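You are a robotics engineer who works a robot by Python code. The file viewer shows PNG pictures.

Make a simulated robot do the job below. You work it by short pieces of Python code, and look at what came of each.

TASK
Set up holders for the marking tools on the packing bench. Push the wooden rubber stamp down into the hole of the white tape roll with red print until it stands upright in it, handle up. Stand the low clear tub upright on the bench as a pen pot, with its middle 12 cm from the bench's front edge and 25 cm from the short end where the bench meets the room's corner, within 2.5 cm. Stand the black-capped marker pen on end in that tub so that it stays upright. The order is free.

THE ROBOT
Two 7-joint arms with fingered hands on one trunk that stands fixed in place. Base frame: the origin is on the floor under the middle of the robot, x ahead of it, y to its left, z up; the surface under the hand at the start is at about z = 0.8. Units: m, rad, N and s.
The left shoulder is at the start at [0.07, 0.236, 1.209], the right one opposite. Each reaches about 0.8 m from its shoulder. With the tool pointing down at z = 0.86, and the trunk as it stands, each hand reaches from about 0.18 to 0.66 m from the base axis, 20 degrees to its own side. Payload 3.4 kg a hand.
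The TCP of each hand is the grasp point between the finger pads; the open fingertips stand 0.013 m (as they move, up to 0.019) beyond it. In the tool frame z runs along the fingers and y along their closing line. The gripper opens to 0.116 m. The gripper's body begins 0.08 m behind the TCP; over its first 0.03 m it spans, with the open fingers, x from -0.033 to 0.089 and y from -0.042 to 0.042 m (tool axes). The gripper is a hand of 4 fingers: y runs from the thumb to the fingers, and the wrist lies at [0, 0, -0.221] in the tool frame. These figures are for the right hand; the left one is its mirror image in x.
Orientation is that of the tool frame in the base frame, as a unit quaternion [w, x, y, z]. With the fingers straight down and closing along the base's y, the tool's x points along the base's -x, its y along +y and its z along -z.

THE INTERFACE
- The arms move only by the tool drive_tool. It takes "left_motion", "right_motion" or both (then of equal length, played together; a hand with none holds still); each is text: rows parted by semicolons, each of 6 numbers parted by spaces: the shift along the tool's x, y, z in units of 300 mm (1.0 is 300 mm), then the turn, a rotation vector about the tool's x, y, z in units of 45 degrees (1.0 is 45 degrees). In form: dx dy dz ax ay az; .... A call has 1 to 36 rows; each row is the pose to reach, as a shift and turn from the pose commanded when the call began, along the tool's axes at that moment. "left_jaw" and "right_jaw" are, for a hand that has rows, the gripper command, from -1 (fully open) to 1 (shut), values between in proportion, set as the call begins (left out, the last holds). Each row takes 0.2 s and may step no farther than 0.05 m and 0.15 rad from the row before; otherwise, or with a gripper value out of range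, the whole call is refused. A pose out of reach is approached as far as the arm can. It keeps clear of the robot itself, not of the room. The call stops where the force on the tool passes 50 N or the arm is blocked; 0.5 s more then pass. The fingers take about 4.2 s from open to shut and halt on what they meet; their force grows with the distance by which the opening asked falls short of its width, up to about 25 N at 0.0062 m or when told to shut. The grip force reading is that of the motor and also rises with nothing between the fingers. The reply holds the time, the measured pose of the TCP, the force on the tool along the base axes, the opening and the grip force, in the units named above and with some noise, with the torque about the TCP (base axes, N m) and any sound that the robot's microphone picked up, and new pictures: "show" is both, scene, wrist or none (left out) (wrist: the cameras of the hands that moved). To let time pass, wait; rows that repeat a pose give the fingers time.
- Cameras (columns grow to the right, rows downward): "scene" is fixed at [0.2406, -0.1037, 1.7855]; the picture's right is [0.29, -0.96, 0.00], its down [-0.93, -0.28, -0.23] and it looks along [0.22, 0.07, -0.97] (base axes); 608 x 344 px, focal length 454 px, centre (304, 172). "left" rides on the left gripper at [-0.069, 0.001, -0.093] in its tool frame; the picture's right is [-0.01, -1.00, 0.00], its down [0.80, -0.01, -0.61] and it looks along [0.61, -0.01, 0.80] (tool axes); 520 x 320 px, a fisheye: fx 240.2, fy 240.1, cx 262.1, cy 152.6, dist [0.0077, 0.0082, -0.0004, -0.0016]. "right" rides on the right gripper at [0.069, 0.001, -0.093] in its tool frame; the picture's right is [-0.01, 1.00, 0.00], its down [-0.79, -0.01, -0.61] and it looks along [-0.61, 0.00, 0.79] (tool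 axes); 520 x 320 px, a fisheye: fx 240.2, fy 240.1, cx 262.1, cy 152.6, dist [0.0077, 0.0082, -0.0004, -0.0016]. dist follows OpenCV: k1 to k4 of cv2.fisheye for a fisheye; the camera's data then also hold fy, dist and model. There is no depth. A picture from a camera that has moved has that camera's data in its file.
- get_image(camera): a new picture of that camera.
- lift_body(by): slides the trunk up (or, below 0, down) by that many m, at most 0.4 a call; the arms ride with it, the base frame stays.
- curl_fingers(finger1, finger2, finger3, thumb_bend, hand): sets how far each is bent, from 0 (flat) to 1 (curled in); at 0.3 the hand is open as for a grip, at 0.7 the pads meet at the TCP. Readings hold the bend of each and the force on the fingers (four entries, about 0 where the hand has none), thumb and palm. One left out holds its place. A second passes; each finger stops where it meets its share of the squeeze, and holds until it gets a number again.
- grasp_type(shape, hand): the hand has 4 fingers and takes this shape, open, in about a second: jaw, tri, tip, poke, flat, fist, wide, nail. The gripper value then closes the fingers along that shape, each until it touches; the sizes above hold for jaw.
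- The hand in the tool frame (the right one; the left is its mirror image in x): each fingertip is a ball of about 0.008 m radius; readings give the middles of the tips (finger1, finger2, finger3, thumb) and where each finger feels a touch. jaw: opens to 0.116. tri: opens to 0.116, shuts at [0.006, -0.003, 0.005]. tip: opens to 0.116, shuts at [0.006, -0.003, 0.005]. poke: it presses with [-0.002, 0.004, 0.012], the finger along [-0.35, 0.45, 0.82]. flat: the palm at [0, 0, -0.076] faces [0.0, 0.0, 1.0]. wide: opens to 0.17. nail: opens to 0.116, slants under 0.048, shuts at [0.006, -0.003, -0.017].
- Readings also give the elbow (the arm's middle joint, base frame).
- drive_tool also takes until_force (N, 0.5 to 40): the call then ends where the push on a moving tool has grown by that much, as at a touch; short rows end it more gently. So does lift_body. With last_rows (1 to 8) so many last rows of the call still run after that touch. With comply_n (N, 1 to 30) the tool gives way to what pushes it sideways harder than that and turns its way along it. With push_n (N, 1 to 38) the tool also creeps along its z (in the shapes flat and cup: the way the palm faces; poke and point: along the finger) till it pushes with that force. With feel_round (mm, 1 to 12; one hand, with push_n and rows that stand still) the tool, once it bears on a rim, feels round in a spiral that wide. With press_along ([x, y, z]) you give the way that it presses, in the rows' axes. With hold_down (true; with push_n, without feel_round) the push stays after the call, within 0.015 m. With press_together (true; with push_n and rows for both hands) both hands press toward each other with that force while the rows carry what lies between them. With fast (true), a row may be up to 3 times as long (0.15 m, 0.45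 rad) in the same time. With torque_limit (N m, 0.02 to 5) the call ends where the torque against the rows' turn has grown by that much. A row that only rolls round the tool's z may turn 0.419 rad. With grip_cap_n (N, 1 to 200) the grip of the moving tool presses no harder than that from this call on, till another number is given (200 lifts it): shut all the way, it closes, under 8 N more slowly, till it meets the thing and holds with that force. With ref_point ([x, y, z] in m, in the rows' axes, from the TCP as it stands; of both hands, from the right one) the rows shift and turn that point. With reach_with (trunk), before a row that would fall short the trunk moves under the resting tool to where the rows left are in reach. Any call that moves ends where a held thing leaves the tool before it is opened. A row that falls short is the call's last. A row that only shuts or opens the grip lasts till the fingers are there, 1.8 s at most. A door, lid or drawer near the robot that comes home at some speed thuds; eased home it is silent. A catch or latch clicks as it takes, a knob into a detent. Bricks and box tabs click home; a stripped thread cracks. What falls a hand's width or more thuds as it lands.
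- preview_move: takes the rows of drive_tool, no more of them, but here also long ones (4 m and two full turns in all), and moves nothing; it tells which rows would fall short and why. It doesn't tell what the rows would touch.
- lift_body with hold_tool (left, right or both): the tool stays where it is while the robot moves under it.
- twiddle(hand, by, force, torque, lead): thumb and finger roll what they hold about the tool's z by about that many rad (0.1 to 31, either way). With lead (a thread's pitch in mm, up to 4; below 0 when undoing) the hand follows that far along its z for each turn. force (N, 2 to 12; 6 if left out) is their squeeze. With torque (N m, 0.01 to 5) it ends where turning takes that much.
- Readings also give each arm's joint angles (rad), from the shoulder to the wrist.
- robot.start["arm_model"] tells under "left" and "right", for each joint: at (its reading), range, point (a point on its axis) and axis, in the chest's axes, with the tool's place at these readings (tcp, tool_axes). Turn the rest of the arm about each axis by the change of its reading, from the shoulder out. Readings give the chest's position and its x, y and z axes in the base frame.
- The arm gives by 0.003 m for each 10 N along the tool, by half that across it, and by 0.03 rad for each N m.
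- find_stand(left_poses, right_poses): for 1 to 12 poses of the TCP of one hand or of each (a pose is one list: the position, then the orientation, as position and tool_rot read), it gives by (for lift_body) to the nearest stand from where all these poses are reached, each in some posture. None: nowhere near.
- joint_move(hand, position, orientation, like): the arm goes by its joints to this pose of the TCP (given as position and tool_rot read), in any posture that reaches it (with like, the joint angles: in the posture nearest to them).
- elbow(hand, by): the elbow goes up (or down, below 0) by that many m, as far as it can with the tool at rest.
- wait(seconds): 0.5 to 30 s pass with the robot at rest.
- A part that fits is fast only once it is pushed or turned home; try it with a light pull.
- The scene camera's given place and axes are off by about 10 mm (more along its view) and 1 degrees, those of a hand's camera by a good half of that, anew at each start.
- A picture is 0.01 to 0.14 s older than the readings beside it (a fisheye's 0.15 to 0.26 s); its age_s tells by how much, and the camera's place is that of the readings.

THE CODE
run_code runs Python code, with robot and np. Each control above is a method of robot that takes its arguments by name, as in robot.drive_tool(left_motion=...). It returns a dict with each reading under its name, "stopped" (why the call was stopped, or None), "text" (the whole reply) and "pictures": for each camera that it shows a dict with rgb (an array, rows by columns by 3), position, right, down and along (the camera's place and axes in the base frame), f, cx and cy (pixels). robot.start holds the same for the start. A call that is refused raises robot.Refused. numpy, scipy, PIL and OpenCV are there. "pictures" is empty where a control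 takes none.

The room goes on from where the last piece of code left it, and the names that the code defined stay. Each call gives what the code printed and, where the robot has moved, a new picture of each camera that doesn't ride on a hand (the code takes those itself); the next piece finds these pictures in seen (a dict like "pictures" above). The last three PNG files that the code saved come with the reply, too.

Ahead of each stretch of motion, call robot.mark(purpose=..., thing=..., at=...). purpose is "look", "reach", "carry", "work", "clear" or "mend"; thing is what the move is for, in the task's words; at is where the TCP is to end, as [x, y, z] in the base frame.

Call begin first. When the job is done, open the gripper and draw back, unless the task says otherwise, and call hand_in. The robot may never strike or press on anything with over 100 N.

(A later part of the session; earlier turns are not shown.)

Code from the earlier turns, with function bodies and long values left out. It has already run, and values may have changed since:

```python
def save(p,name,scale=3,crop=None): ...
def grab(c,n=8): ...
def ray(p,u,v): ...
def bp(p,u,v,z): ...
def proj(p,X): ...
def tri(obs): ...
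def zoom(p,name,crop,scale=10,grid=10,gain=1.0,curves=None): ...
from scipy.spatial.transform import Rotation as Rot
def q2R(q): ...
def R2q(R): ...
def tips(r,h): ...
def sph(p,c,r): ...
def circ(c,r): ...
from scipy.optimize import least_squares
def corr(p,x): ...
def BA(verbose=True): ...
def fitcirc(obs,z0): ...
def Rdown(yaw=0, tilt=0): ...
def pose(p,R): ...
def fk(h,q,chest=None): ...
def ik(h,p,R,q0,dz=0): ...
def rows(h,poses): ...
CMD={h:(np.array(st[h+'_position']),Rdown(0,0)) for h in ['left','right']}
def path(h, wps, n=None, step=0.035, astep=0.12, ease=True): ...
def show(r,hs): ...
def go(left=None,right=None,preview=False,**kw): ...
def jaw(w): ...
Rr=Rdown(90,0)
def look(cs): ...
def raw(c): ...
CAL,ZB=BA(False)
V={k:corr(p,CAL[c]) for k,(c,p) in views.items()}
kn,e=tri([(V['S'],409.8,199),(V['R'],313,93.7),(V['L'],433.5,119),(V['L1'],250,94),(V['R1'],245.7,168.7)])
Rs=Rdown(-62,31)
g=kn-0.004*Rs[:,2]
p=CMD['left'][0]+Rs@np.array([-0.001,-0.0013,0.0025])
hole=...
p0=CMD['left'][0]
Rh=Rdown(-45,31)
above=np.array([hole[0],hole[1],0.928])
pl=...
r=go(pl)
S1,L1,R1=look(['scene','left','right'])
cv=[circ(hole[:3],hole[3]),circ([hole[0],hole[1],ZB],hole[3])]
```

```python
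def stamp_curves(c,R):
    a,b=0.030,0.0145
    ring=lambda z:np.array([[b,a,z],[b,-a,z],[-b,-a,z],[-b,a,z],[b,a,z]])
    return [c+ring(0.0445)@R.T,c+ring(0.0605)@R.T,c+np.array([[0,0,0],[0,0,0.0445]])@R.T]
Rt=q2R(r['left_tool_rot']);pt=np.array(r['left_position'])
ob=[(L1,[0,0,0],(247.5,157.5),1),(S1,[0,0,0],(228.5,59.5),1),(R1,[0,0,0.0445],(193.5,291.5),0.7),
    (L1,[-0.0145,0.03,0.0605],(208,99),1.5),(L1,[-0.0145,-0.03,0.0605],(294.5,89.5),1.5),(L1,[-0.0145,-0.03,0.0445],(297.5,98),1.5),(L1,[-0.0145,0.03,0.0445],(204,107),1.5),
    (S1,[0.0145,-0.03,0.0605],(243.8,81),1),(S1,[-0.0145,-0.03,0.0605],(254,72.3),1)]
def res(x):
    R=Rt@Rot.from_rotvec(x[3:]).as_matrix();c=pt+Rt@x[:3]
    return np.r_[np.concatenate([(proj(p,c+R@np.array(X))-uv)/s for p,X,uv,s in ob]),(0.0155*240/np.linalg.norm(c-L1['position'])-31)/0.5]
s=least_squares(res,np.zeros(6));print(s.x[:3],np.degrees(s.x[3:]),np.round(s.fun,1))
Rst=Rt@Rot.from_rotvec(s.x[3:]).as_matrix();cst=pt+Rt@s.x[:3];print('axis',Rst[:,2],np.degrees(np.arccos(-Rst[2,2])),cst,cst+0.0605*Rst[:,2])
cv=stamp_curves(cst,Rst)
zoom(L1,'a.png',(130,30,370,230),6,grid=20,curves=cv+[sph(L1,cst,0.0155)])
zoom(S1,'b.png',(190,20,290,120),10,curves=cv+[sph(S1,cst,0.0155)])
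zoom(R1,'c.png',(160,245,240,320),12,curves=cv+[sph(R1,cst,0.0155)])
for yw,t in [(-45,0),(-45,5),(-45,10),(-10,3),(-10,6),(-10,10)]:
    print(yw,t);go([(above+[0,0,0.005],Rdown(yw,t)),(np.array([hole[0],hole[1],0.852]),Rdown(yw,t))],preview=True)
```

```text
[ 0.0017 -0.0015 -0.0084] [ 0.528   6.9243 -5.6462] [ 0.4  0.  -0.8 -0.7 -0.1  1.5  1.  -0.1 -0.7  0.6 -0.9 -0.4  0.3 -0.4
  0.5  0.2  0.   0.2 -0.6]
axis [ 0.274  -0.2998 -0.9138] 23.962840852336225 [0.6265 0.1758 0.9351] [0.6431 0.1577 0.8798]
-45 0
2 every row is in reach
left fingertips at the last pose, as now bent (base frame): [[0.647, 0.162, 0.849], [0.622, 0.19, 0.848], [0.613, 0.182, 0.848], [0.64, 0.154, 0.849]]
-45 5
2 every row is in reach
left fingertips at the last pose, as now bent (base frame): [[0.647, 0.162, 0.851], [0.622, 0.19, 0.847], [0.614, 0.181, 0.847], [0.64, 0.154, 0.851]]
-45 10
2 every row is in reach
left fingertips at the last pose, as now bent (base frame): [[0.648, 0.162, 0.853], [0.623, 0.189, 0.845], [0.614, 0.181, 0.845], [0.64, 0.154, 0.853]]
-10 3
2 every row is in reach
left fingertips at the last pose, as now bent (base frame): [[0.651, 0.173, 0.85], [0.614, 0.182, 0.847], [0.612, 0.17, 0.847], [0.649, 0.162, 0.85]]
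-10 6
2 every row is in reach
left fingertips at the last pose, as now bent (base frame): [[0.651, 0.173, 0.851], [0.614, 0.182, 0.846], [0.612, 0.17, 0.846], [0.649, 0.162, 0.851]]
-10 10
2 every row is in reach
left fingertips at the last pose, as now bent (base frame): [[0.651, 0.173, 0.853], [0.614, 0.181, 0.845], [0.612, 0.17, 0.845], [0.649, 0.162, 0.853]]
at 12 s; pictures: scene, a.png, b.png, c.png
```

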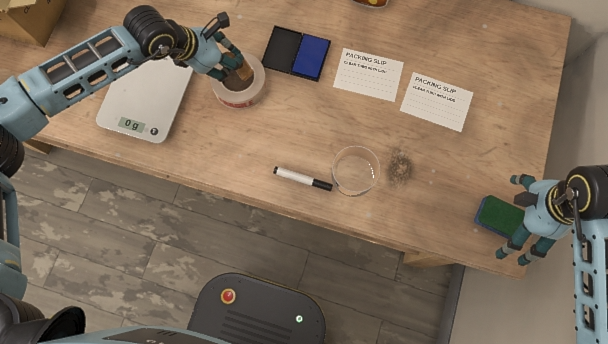

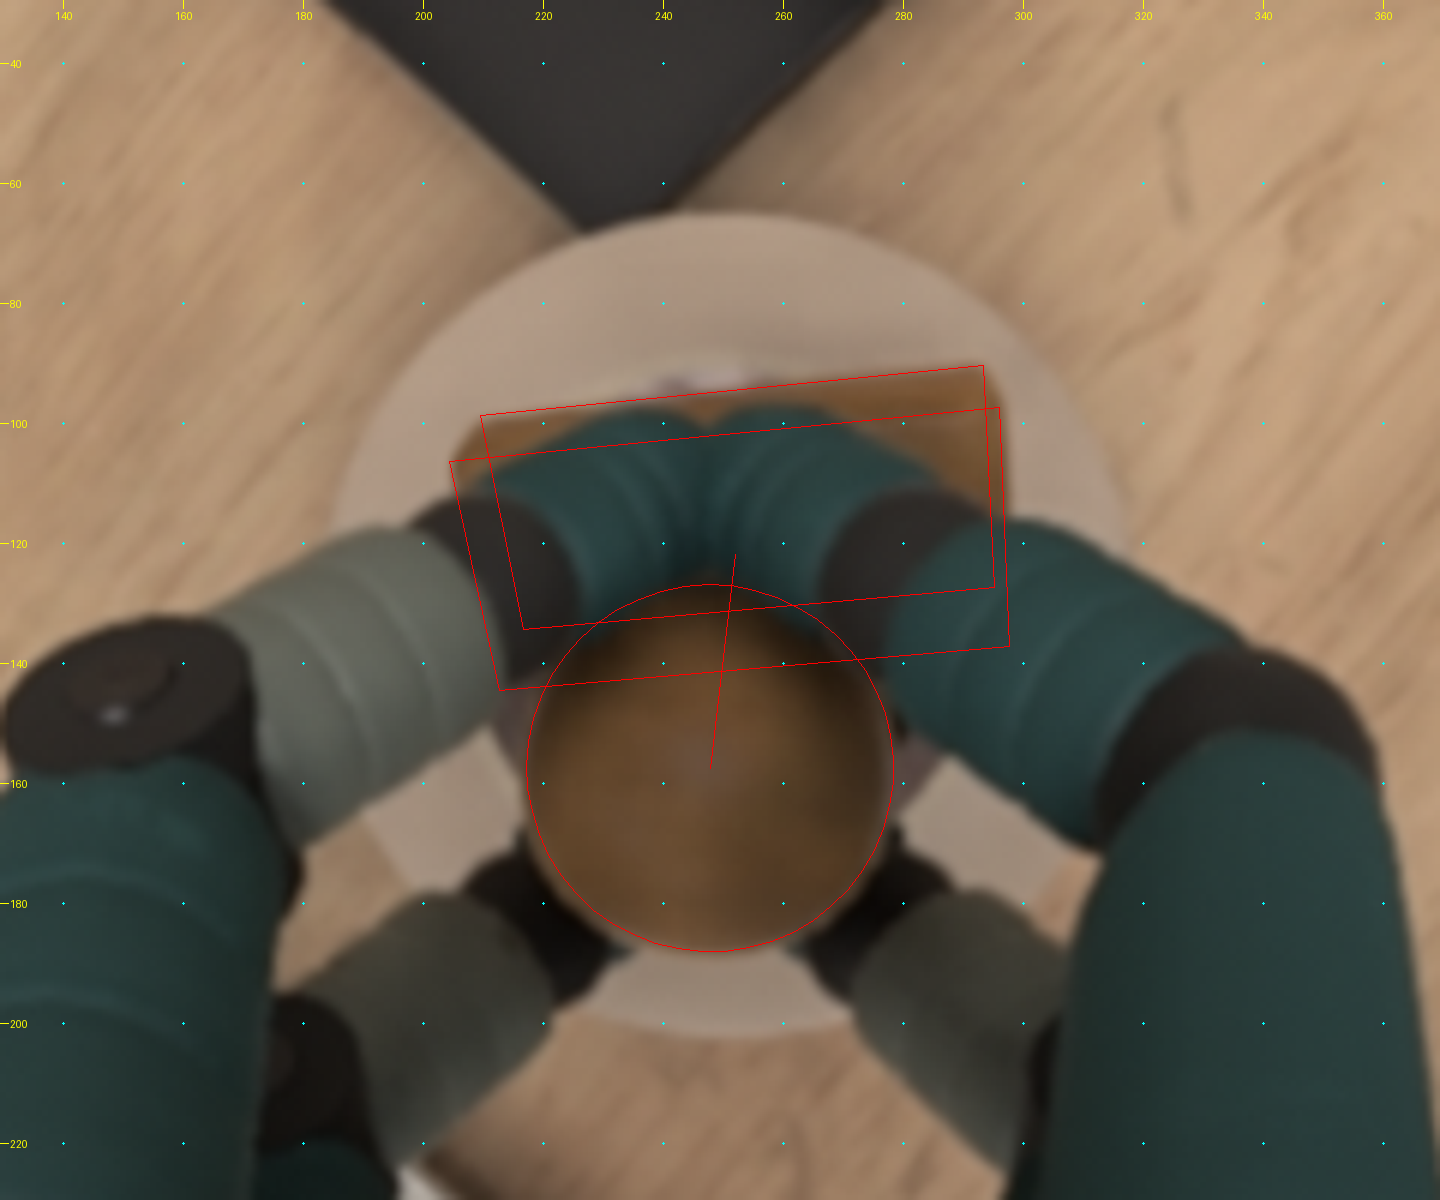

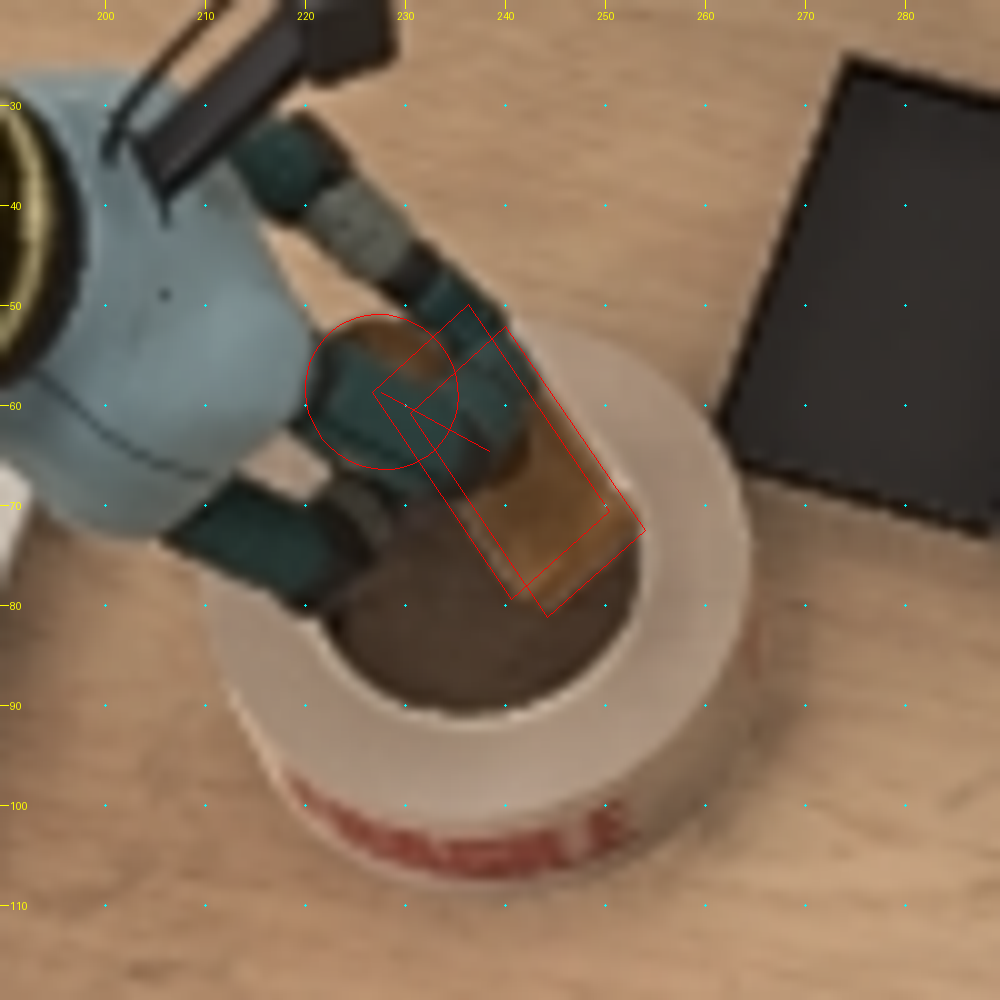

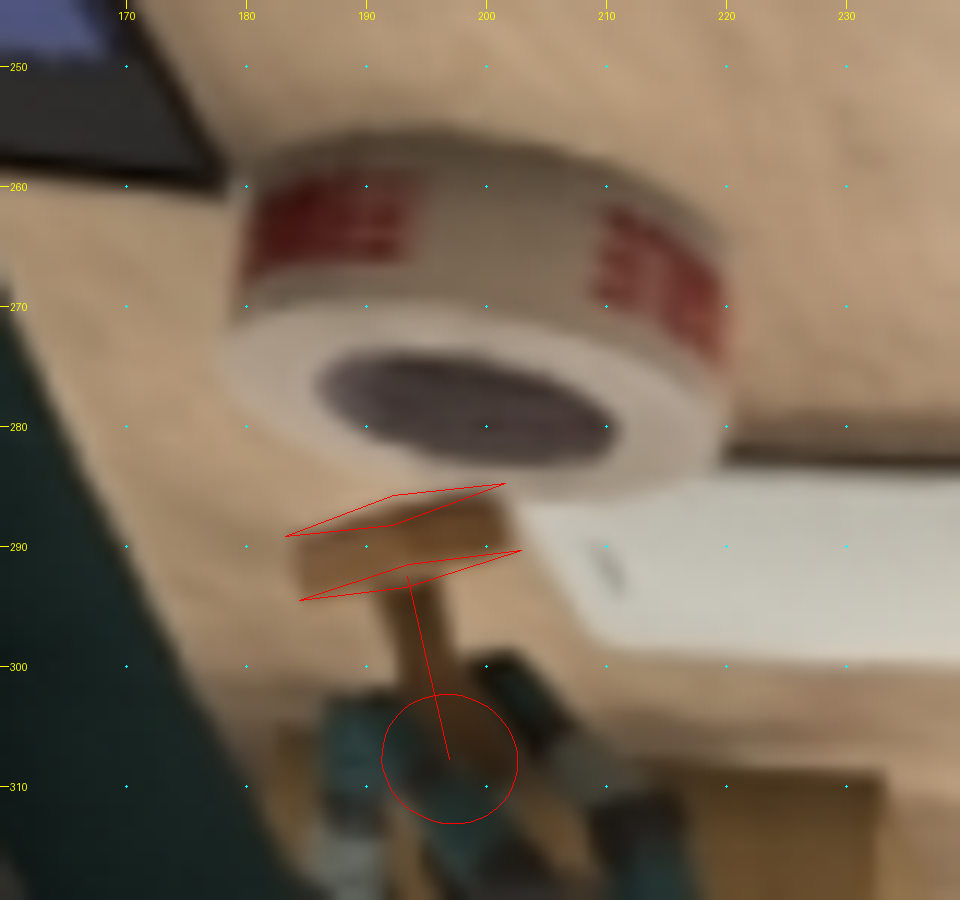

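```python
c_t=s.x[:3].copy();R_t=Rot.from_rotvec(s.x[3:]).as_matrix()
foot_t=c_t+0.0605*R_t[:,2];print(foot_t)
# roll's centre as the left camera sees it now
pp=np.array([bp(L1,u,v,0.8478) for u,v in [(252,64.7),(251,202.3),(186,115),(317.5,120),(205,84),(296,81)]])
cc=least_squares(lambda x:np.linalg.norm(pp[:,:2]-x[:2],axis=1)-x[2],[0.63,0.17,0.06]);print(cc.x,cc.fun)
hc=cc.x[:2]
Rh=Rdown(-45,6.5)
off=np.array(r['left_position'])-CMD['left'][0]
tgt=np.array([hc[0],hc[1],0.860])-Rh@foot_t
robot.mark(purpose='carry',thing='wooden rubber stamp',at=[float(v) for v in tgt])
r=go(path('left',[(tgt-off,Rh)],astep=0.09))
S1,L1,R1=look(['scene','left','right'])
Rt=q2R(r['left_tool_rot']);pt=np.array(r['left_position'])
cst=pt+Rt@c_t;cv=stamp_curves(cst,Rt@R_t)+[circ([*hc,0.848],0.0375)]
zoom(L1,'a.png',(130,10,370,210),6,grid=20,curves=cv+[sph(L1,cst,0.0155)])
zoom(S1,'b.png',(190,20,290,120),10,curves=cv+[sph(S1,cst,0.0155)])
zoom(R1,'c.png',(160,245,240,320),12,curves=cv+[sph(R1,cst,0.0155)])
print(pt+Rt@foot_t)
```

```text
[ 0.009  -0.0025  0.0516]
[0.6333 0.1723 0.0606] [ 0.0005  0.0004 -0.0003 -0.0009 -0.0004  0.0005]
t 14.2 stopped None chest [0.0029, -0.0012, 1.2095]
left {'position': [0.6364, 0.171, 0.914], 'tool_rot': [0.052, 0.382, 0.922, -0.022], 'force': [0.2, 0.1, -0.3], 'ft_torque': [-0.02, 0.01, -0.01], 'opening': 0.0, 'grasp_force': 9.3, 'shape': 'jaw', 'bend': [0.72, 0.71, 0.71, 0.72], 'finger forces': [0.0, 0.0, 0.1, 0.0, 0.0, 0.1], 'fingertips': [[-0.019, 0.004, 0.0042], [0.0192, 0.0051, 0.0053], [0.0191, -0.0056, 0.0044], [-0.0183, -0.0078, 0.0045]], 'joint angles': [1.449, 0.346, -1.604, 0.813, -1.566, 1.328, -1.894], 'elbow': [0.3344, 0.3016, 1.1723], "joints allow a turn about the tool's z of": [1.047, -4.887]}
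  err [-0.0022  0.0015  0.0024] [-0.0171  0.051  -0.0128]
{}
[0.6324 0.1714 0.8617]
at 14 s; pictures: scene, a.png, b.png, c.png
```

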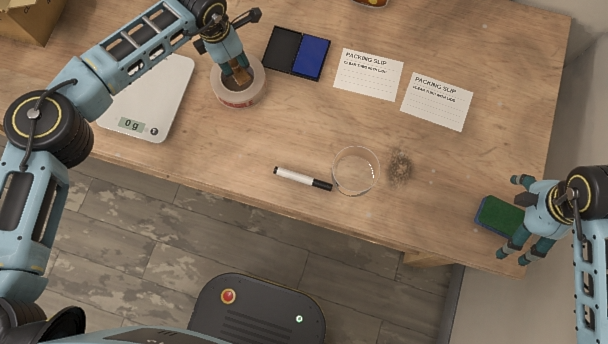

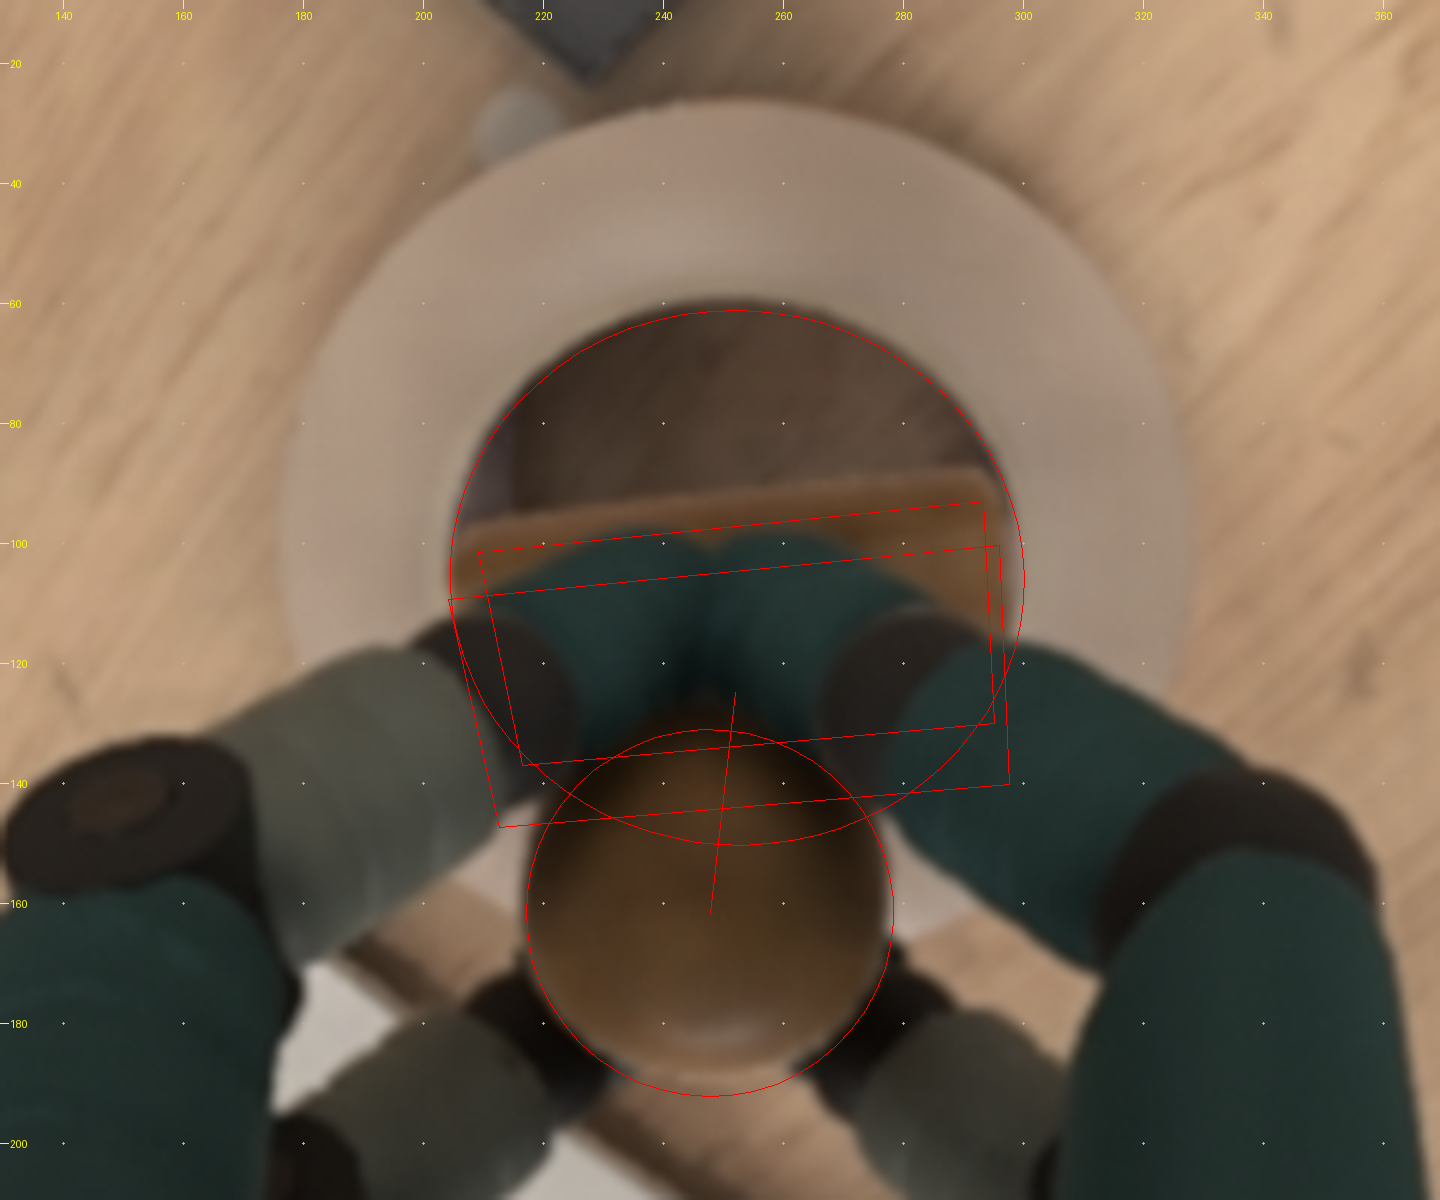

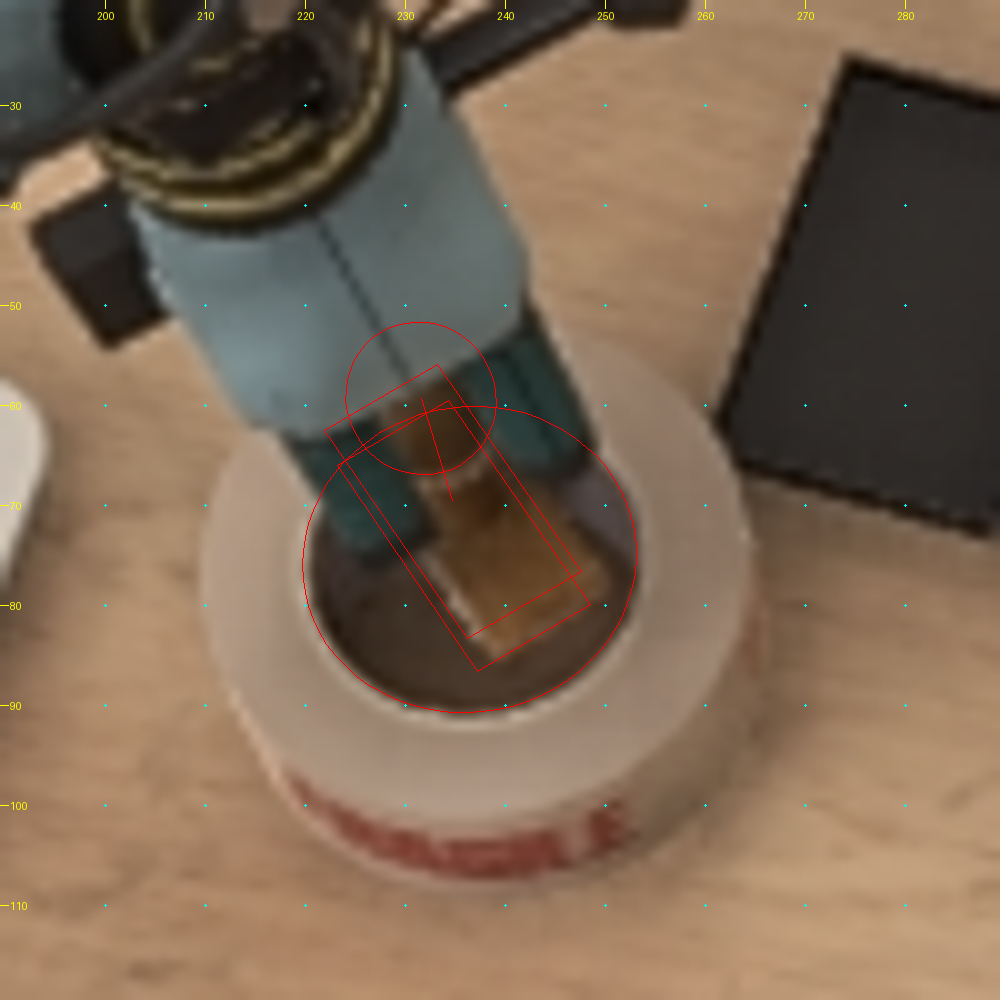

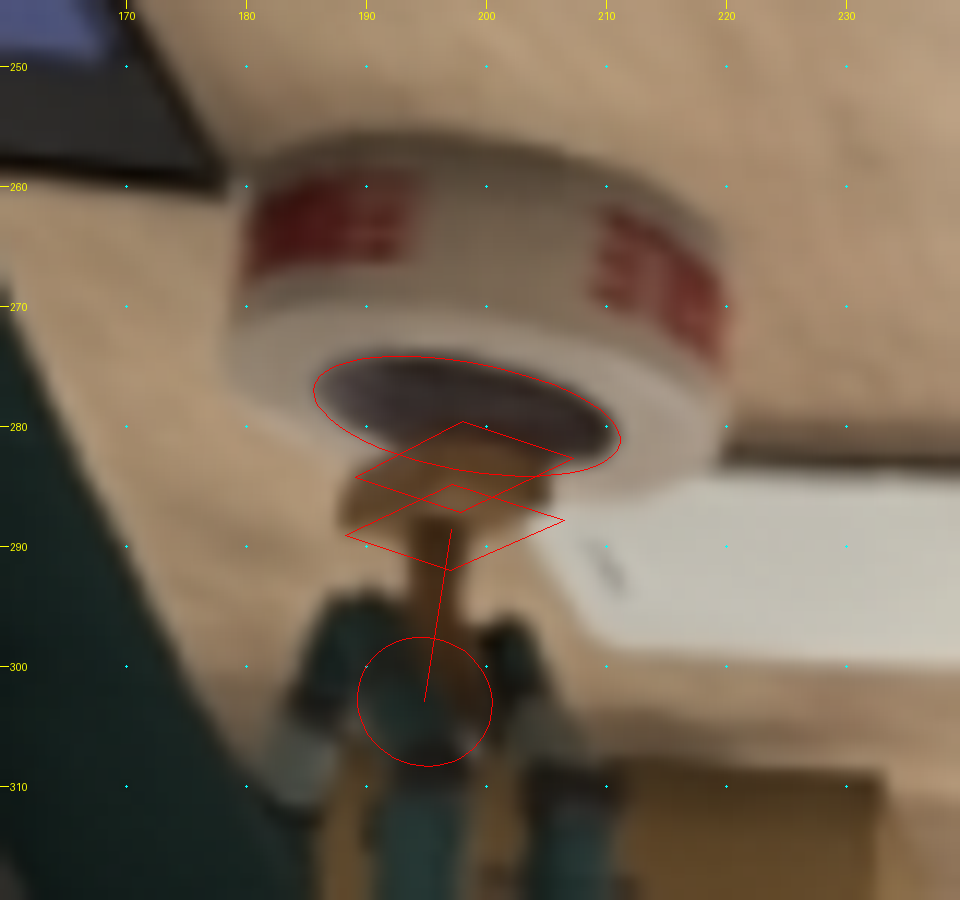

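```python
u=np.array([1,-1,0])/np.sqrt(2)
Rh=Rdown(-45,4)
p0=CMD['left'][0]-0.0012*u
pl=[(p0+[0,0,-0.003],Rh)]+[(np.array([p0[0],p0[1],z]),Rh) for z in np.linspace(p0[2]-0.008,0.8475,12)]
robot.mark(purpose='work',thing='wooden rubber stamp',at=[float(v) for v in pl[-1][0]])
r=go(pl,until_force=3)
S1,L1,R1=look(['scene','left','right'])
Rt=q2R(r['left_tool_rot']);pt=np.array(r['left_position'])
cst=pt+Rt@c_t;cv=stamp_curves(cst,Rt@R_t)+[circ([*hc,0.848],0.0375)]
zoom(L1,'a.png',(110,10,390,240),5,grid=20,curves=cv+[sph(L1,cst,0.0155)])
zoom(S1,'b.png',(190,20,290,120),10,curves=cv+[sph(S1,cst,0.0155)])
zoom(R1,'c.png',(160,245,240,320),12,curves=cv+[sph(R1,cst,0.0155)])
print(pt+Rt@foot_t)
```

```text
t 18.1 stopped None chest [0.0028, -0.0012, 1.2095]
left {'position': [0.6367, 0.1727, 0.8488], 'tool_rot': [0.031, 0.382, 0.923, -0.014], 'force': [-0.1, -0.7, -0.3], 'ft_torque': [0.01, 0.0, -0.02], 'opening': 0.0, 'grasp_force': 6.5, 'shape': 'jaw', 'bend': [0.72, 0.71, 0.71, 0.71], 'finger forces': [0.0, 0.0, 0.0, 0.0, 0.0, 0.0], 'fingertips': [[-0.0184, 0.0043, 0.0044], [0.0192, 0.0051, 0.0053], [0.0191, -0.0056, 0.0044], [-0.0183, -0.0078, 0.0045]], 'joint angles': [1.34, 0.178, -1.621, 0.511, -1.571, 1.265, -2.023], 'elbow': [0.3379, 0.2544, 1.1445], "joints allow a turn about the tool's z of": [0.873, -4.887]}
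  err [-0.001   0.0023  0.0013] [-0.0159  0.1594  0.0295]
{}
[0.631  0.1747 0.7967]
at 18 s; pictures: scene, a.png, b.png, c.png
```

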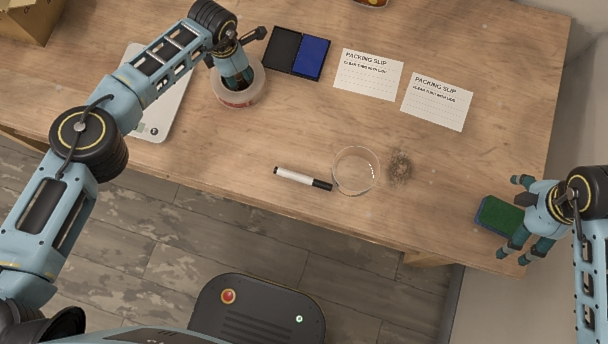

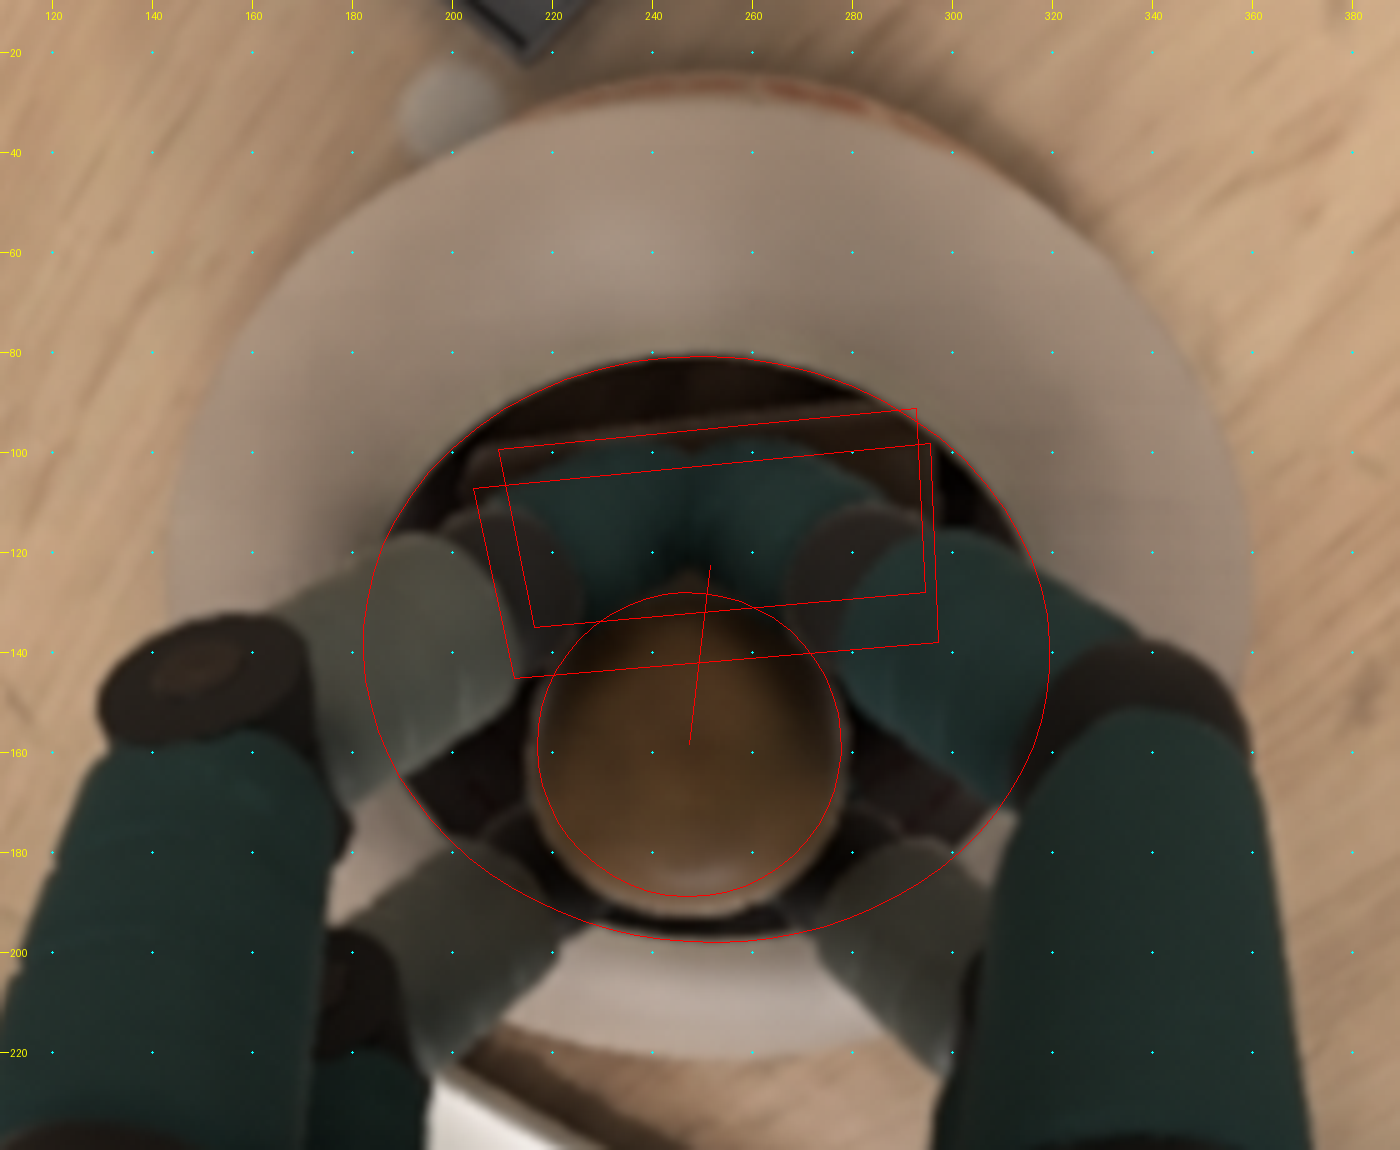

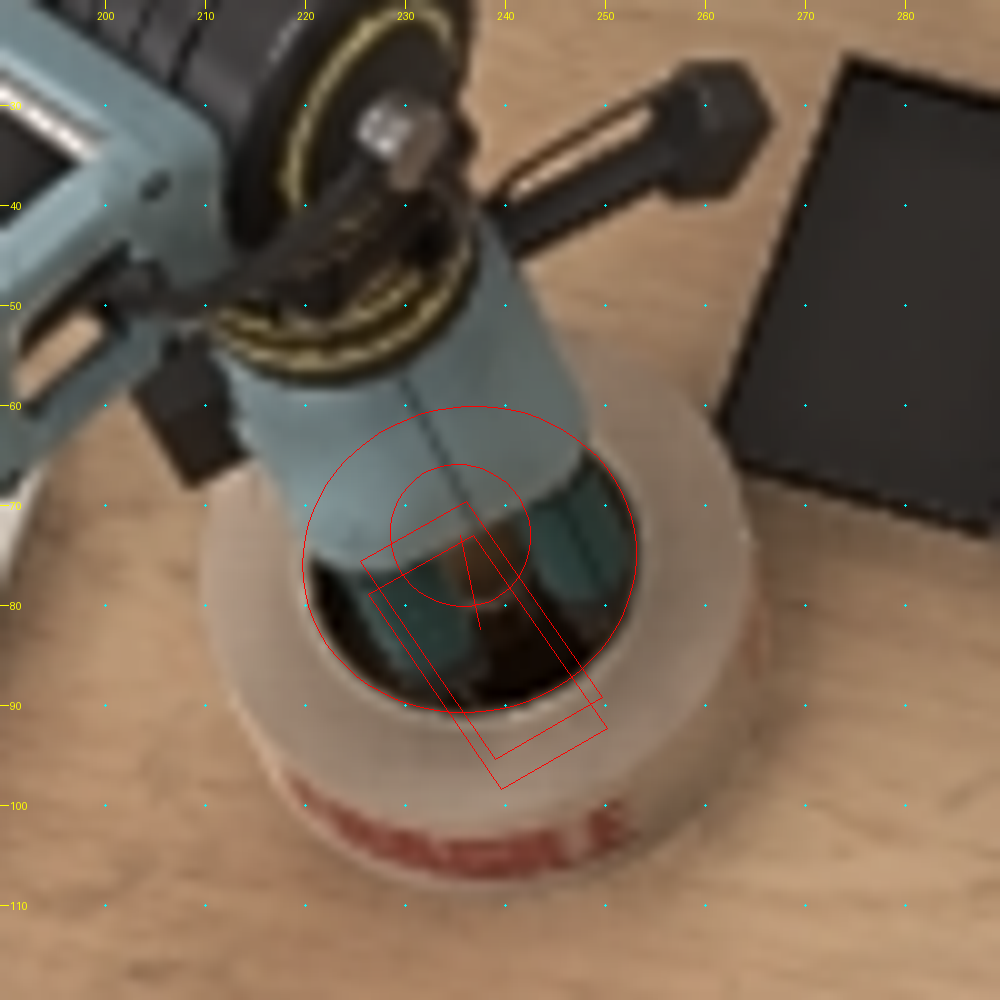

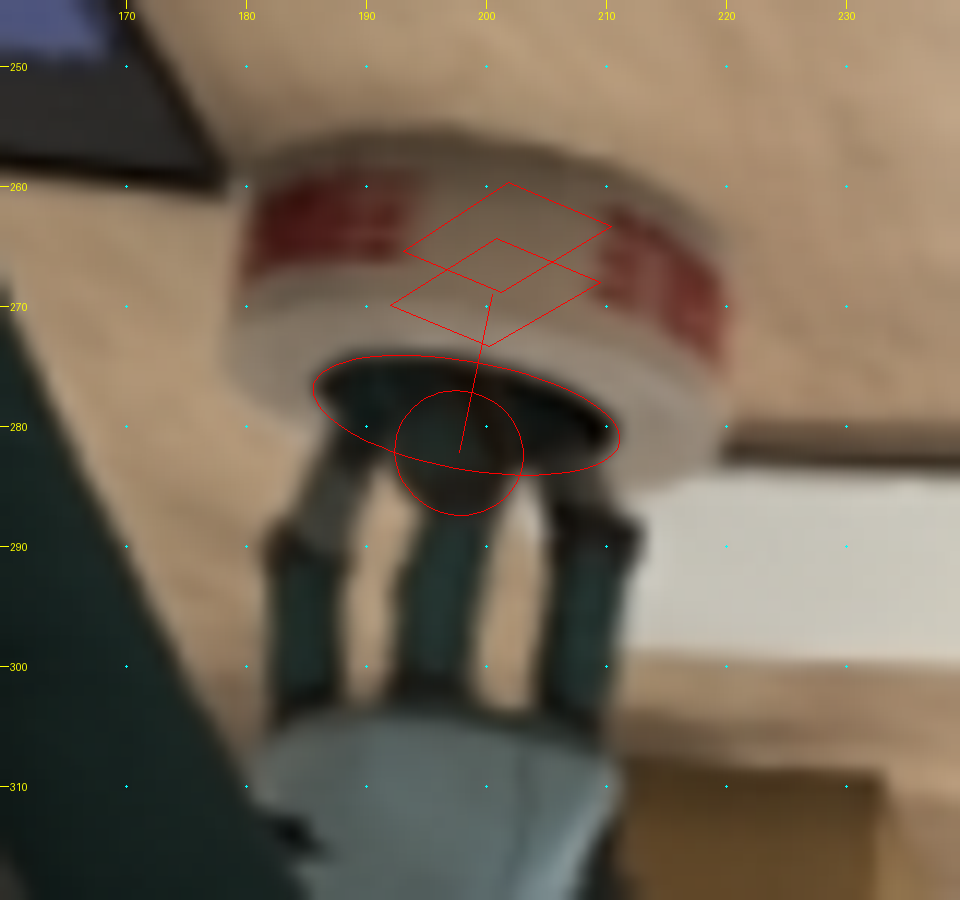

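```python
p0=CMD['left'][0].copy()
pl=[(p0+[0,0,d],Rh) for d in [0.002,0.004,0.005,0.007,0.010,0.015,0.025,0.042]]
keep=CMD['left'];CMD['left']=pl[-1]
home=np.array([0.57,0.11,1.08])
pl+=path('left',[(p0+[0,0,0.12],Rdown(-35,6)),(home,Rdown(0,12))],ease=True,step=0.04)[1:]
CMD['left']=keep
robot.mark(purpose='clear',thing='wooden rubber stamp',at=[float(v) for v in home])
r=go(pl,left_jaw=jaw(0.025))
S1,L1,R1=look(['scene','left','right'])
k2=np.array([*hc,0.8605])
zoom(L1,'a.png',(0,0,520,200),3,grid=20)
zoom(S1,'b.png',(190,30,290,120),10,curves=[sph(S1,k2,0.0155)])
zoom(R1,'c.png',(160,245,240,310),12,curves=[sph(R1,k2,0.0155)])
```

```text
t 22.4 stopped None chest [0.0025, -0.0012, 1.2091]
left {'position': [0.5651, 0.1115, 1.0812], 'tool_rot': [0.105, 0.001, 0.994, -0.001], 'force': [-1.0, 0.4, -0.9], 'ft_torque': [-0.01, -0.01, -0.04], 'opening': 0.0252, 'grasp_force': 0.0, 'shape': 'jaw', 'bend': [0.62, 0.61, 0.61, 0.61], 'finger forces': [0.0, 0.1, 0.1, 0.0, 0.0, 0.0], 'fingertips': [[-0.019, 0.0198, 0.0036], [0.0193, 0.0214, 0.0059], [0.0189, -0.0213, 0.0045], [-0.0192, -0.0197, 0.0042]], 'joint angles': [1.772, 0.501, -1.574, 1.445, -1.58, 1.559, -0.628], 'elbow': [0.3191, 0.3442, 1.2588], "joints allow a turn about the tool's z of": [2.269, -3.665]}
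  err [-0.0049  0.0015  0.0012] [-0.102 -0.06  -0.126]
{}
at 22 s; pictures: scene, a.png, b.png, c.png
```

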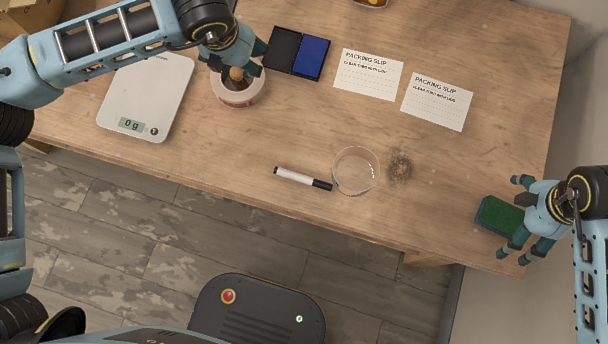

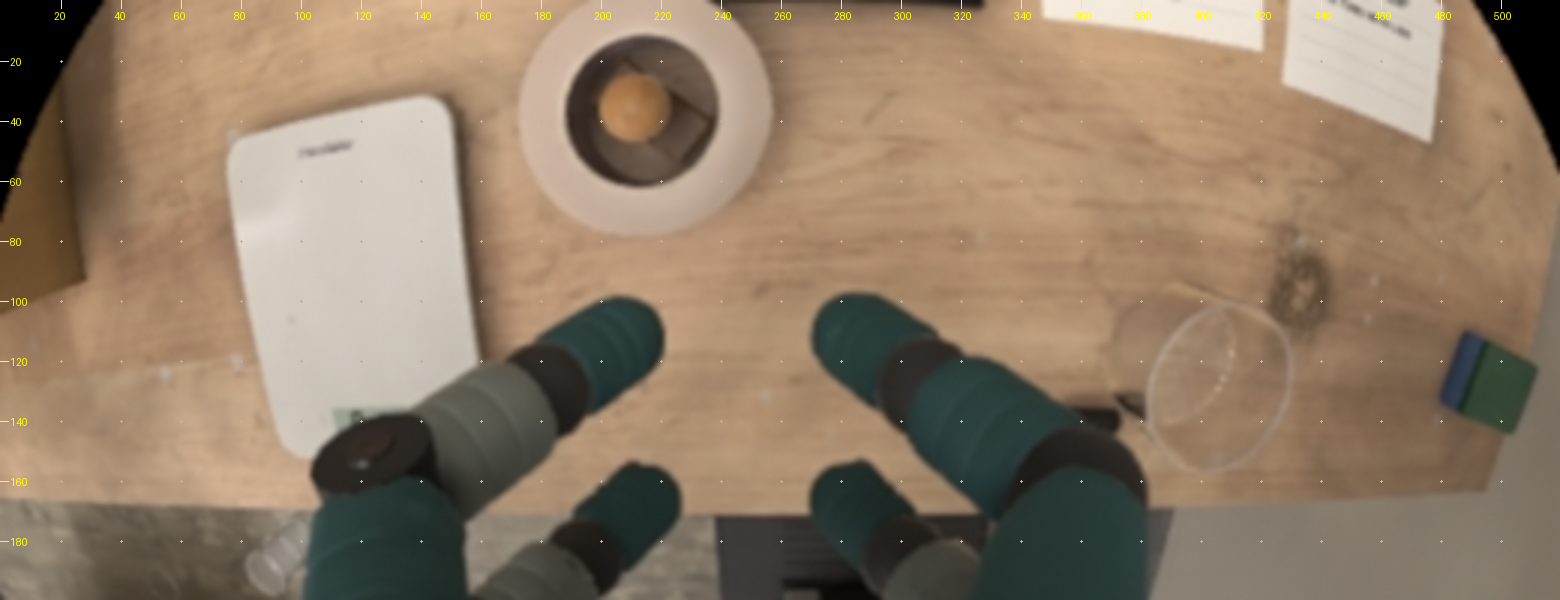

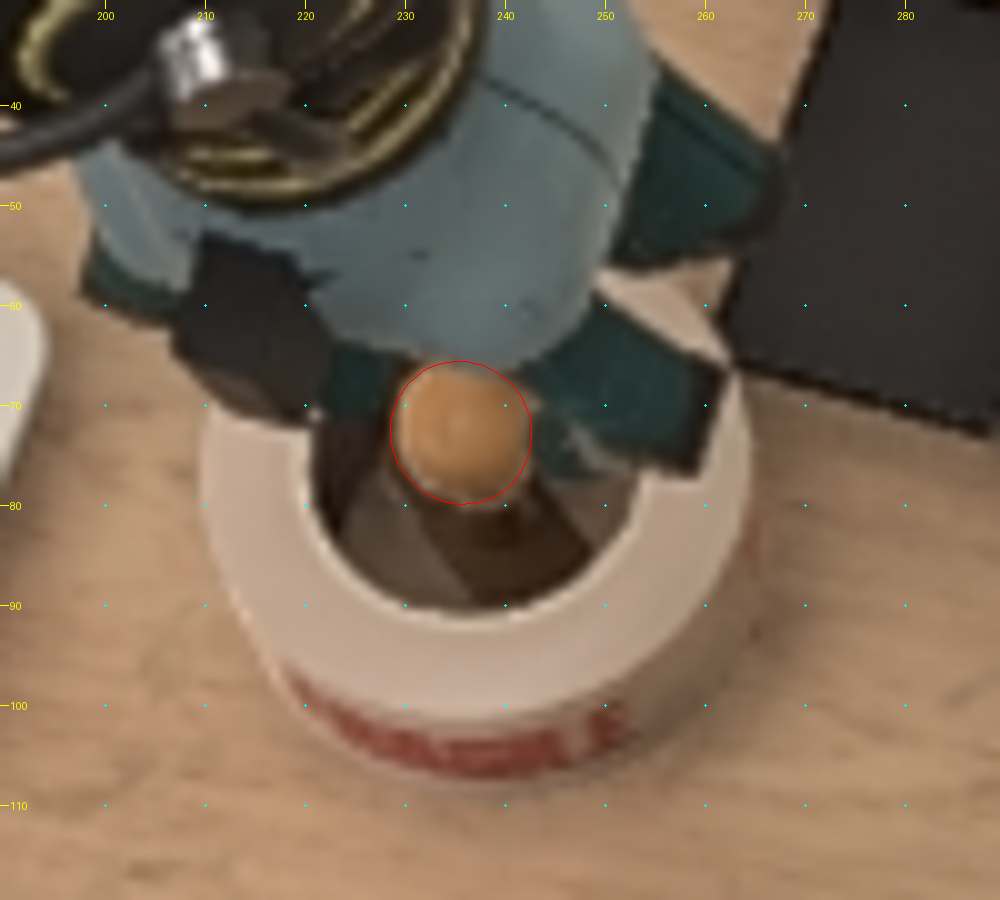

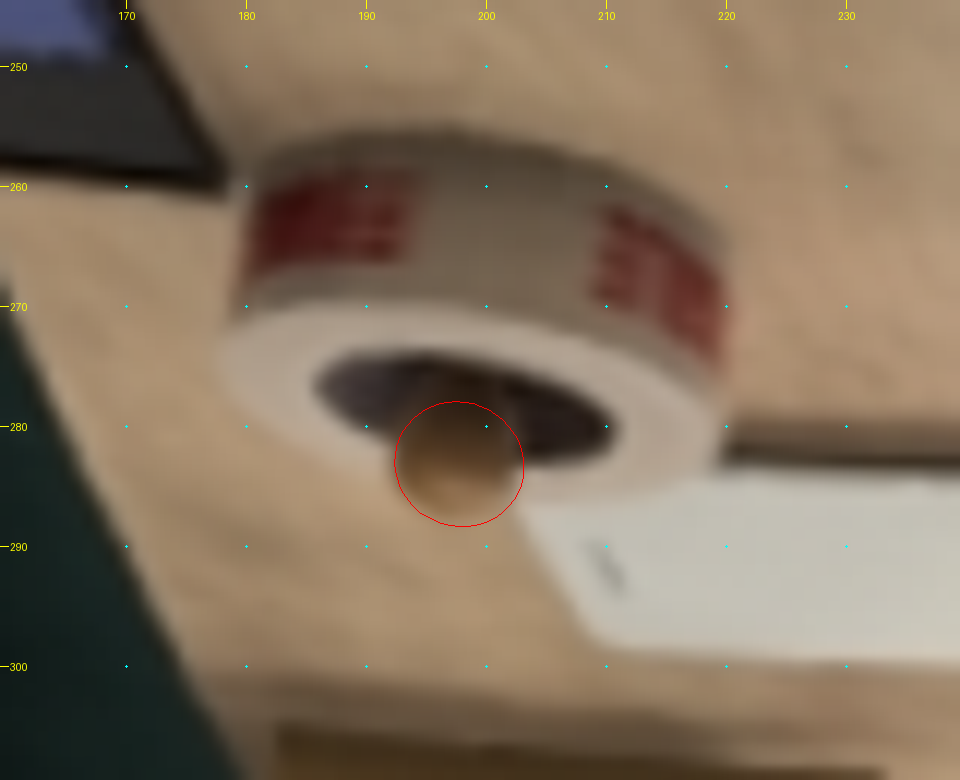

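```python
rim=fitcirc([(V['S'],[(355,146),(332.3,168),(379.3,168),(355,191),(339,152),(372,151.6),(372,185),(339,185)]),
(V['R'],[(367,123),(380,97),(405,85.5),(428,110),(422,128),(380,146),(420,89.5)]),(V['L'],[(356,102),(370,79.3),(390,73),(409,95),(400,116.5),(390,124.3)])],0.86)[0];print(rim)
offR=np.array([-0.0015,0,0.001])
a=np.array([rim[0],rim[1],0.895])
robot.mark(purpose='reach',thing='low clear tub',at=[float(rim[0]),float(rim[1]),0.85])
r=go(right=path('right',[(a+[0,-0.01,0.08],Rr),(a-offR,Rr)]))
S1,L1,R1=look(['scene','left','right'])
cv=[circ(rim[:3],rim[3]),circ([rim[0],rim[1],0.8],rim[3])]
zoom(R1,'a.png',(80,0,440,240),4,grid=20,curves=cv+[sph(R1,t,0.008) for t in tips(r,'right')])
zoom(L1,'b.png',(340,60,500,200),8,grid=20,curves=cv+[sph(L1,t,0.008) for t in tips(r,'right')])
```

```text
[ 0.4989 -0.1406  0.8651  0.0494]
t 26.1 stopped None chest [0.0036, 0.0002, 1.2091]
right {'position': [0.4993, -0.1412, 0.8953], 'tool_rot': [0.002, 0.707, -0.707, -0.002], 'force': [0.0, -0.3, 0.3], 'ft_torque': [0.01, 0.02, 0.0], 'opening': 0.116, 'grasp_force': 0.0, 'shape': 'jaw', 'bend': [0.3, 0.3, 0.3, 0.3], 'finger forces': [0.0, 0.1, 0.0, 0.0, 0.1, 0.0], 'fingertips': [[0.0193, 0.0652, 0.0049], [-0.0192, 0.0657, 0.0049], [-0.0188, -0.0664, 0.0047], [0.0185, -0.0651, 0.0056]], 'joint angles': [1.04, 0.569, -1.141, 1.59, -2.012, 1.689, 0.897], 'elbow': [0.2844, -0.3605, 1.0921], "joints allow a turn about the tool's z of": [2.269, -3.84]}
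  err [-0.0011 -0.0006  0.0013] [0.     0.3242 0.    ]
{}
at 26 s; pictures: scene, a.png, b.png
```

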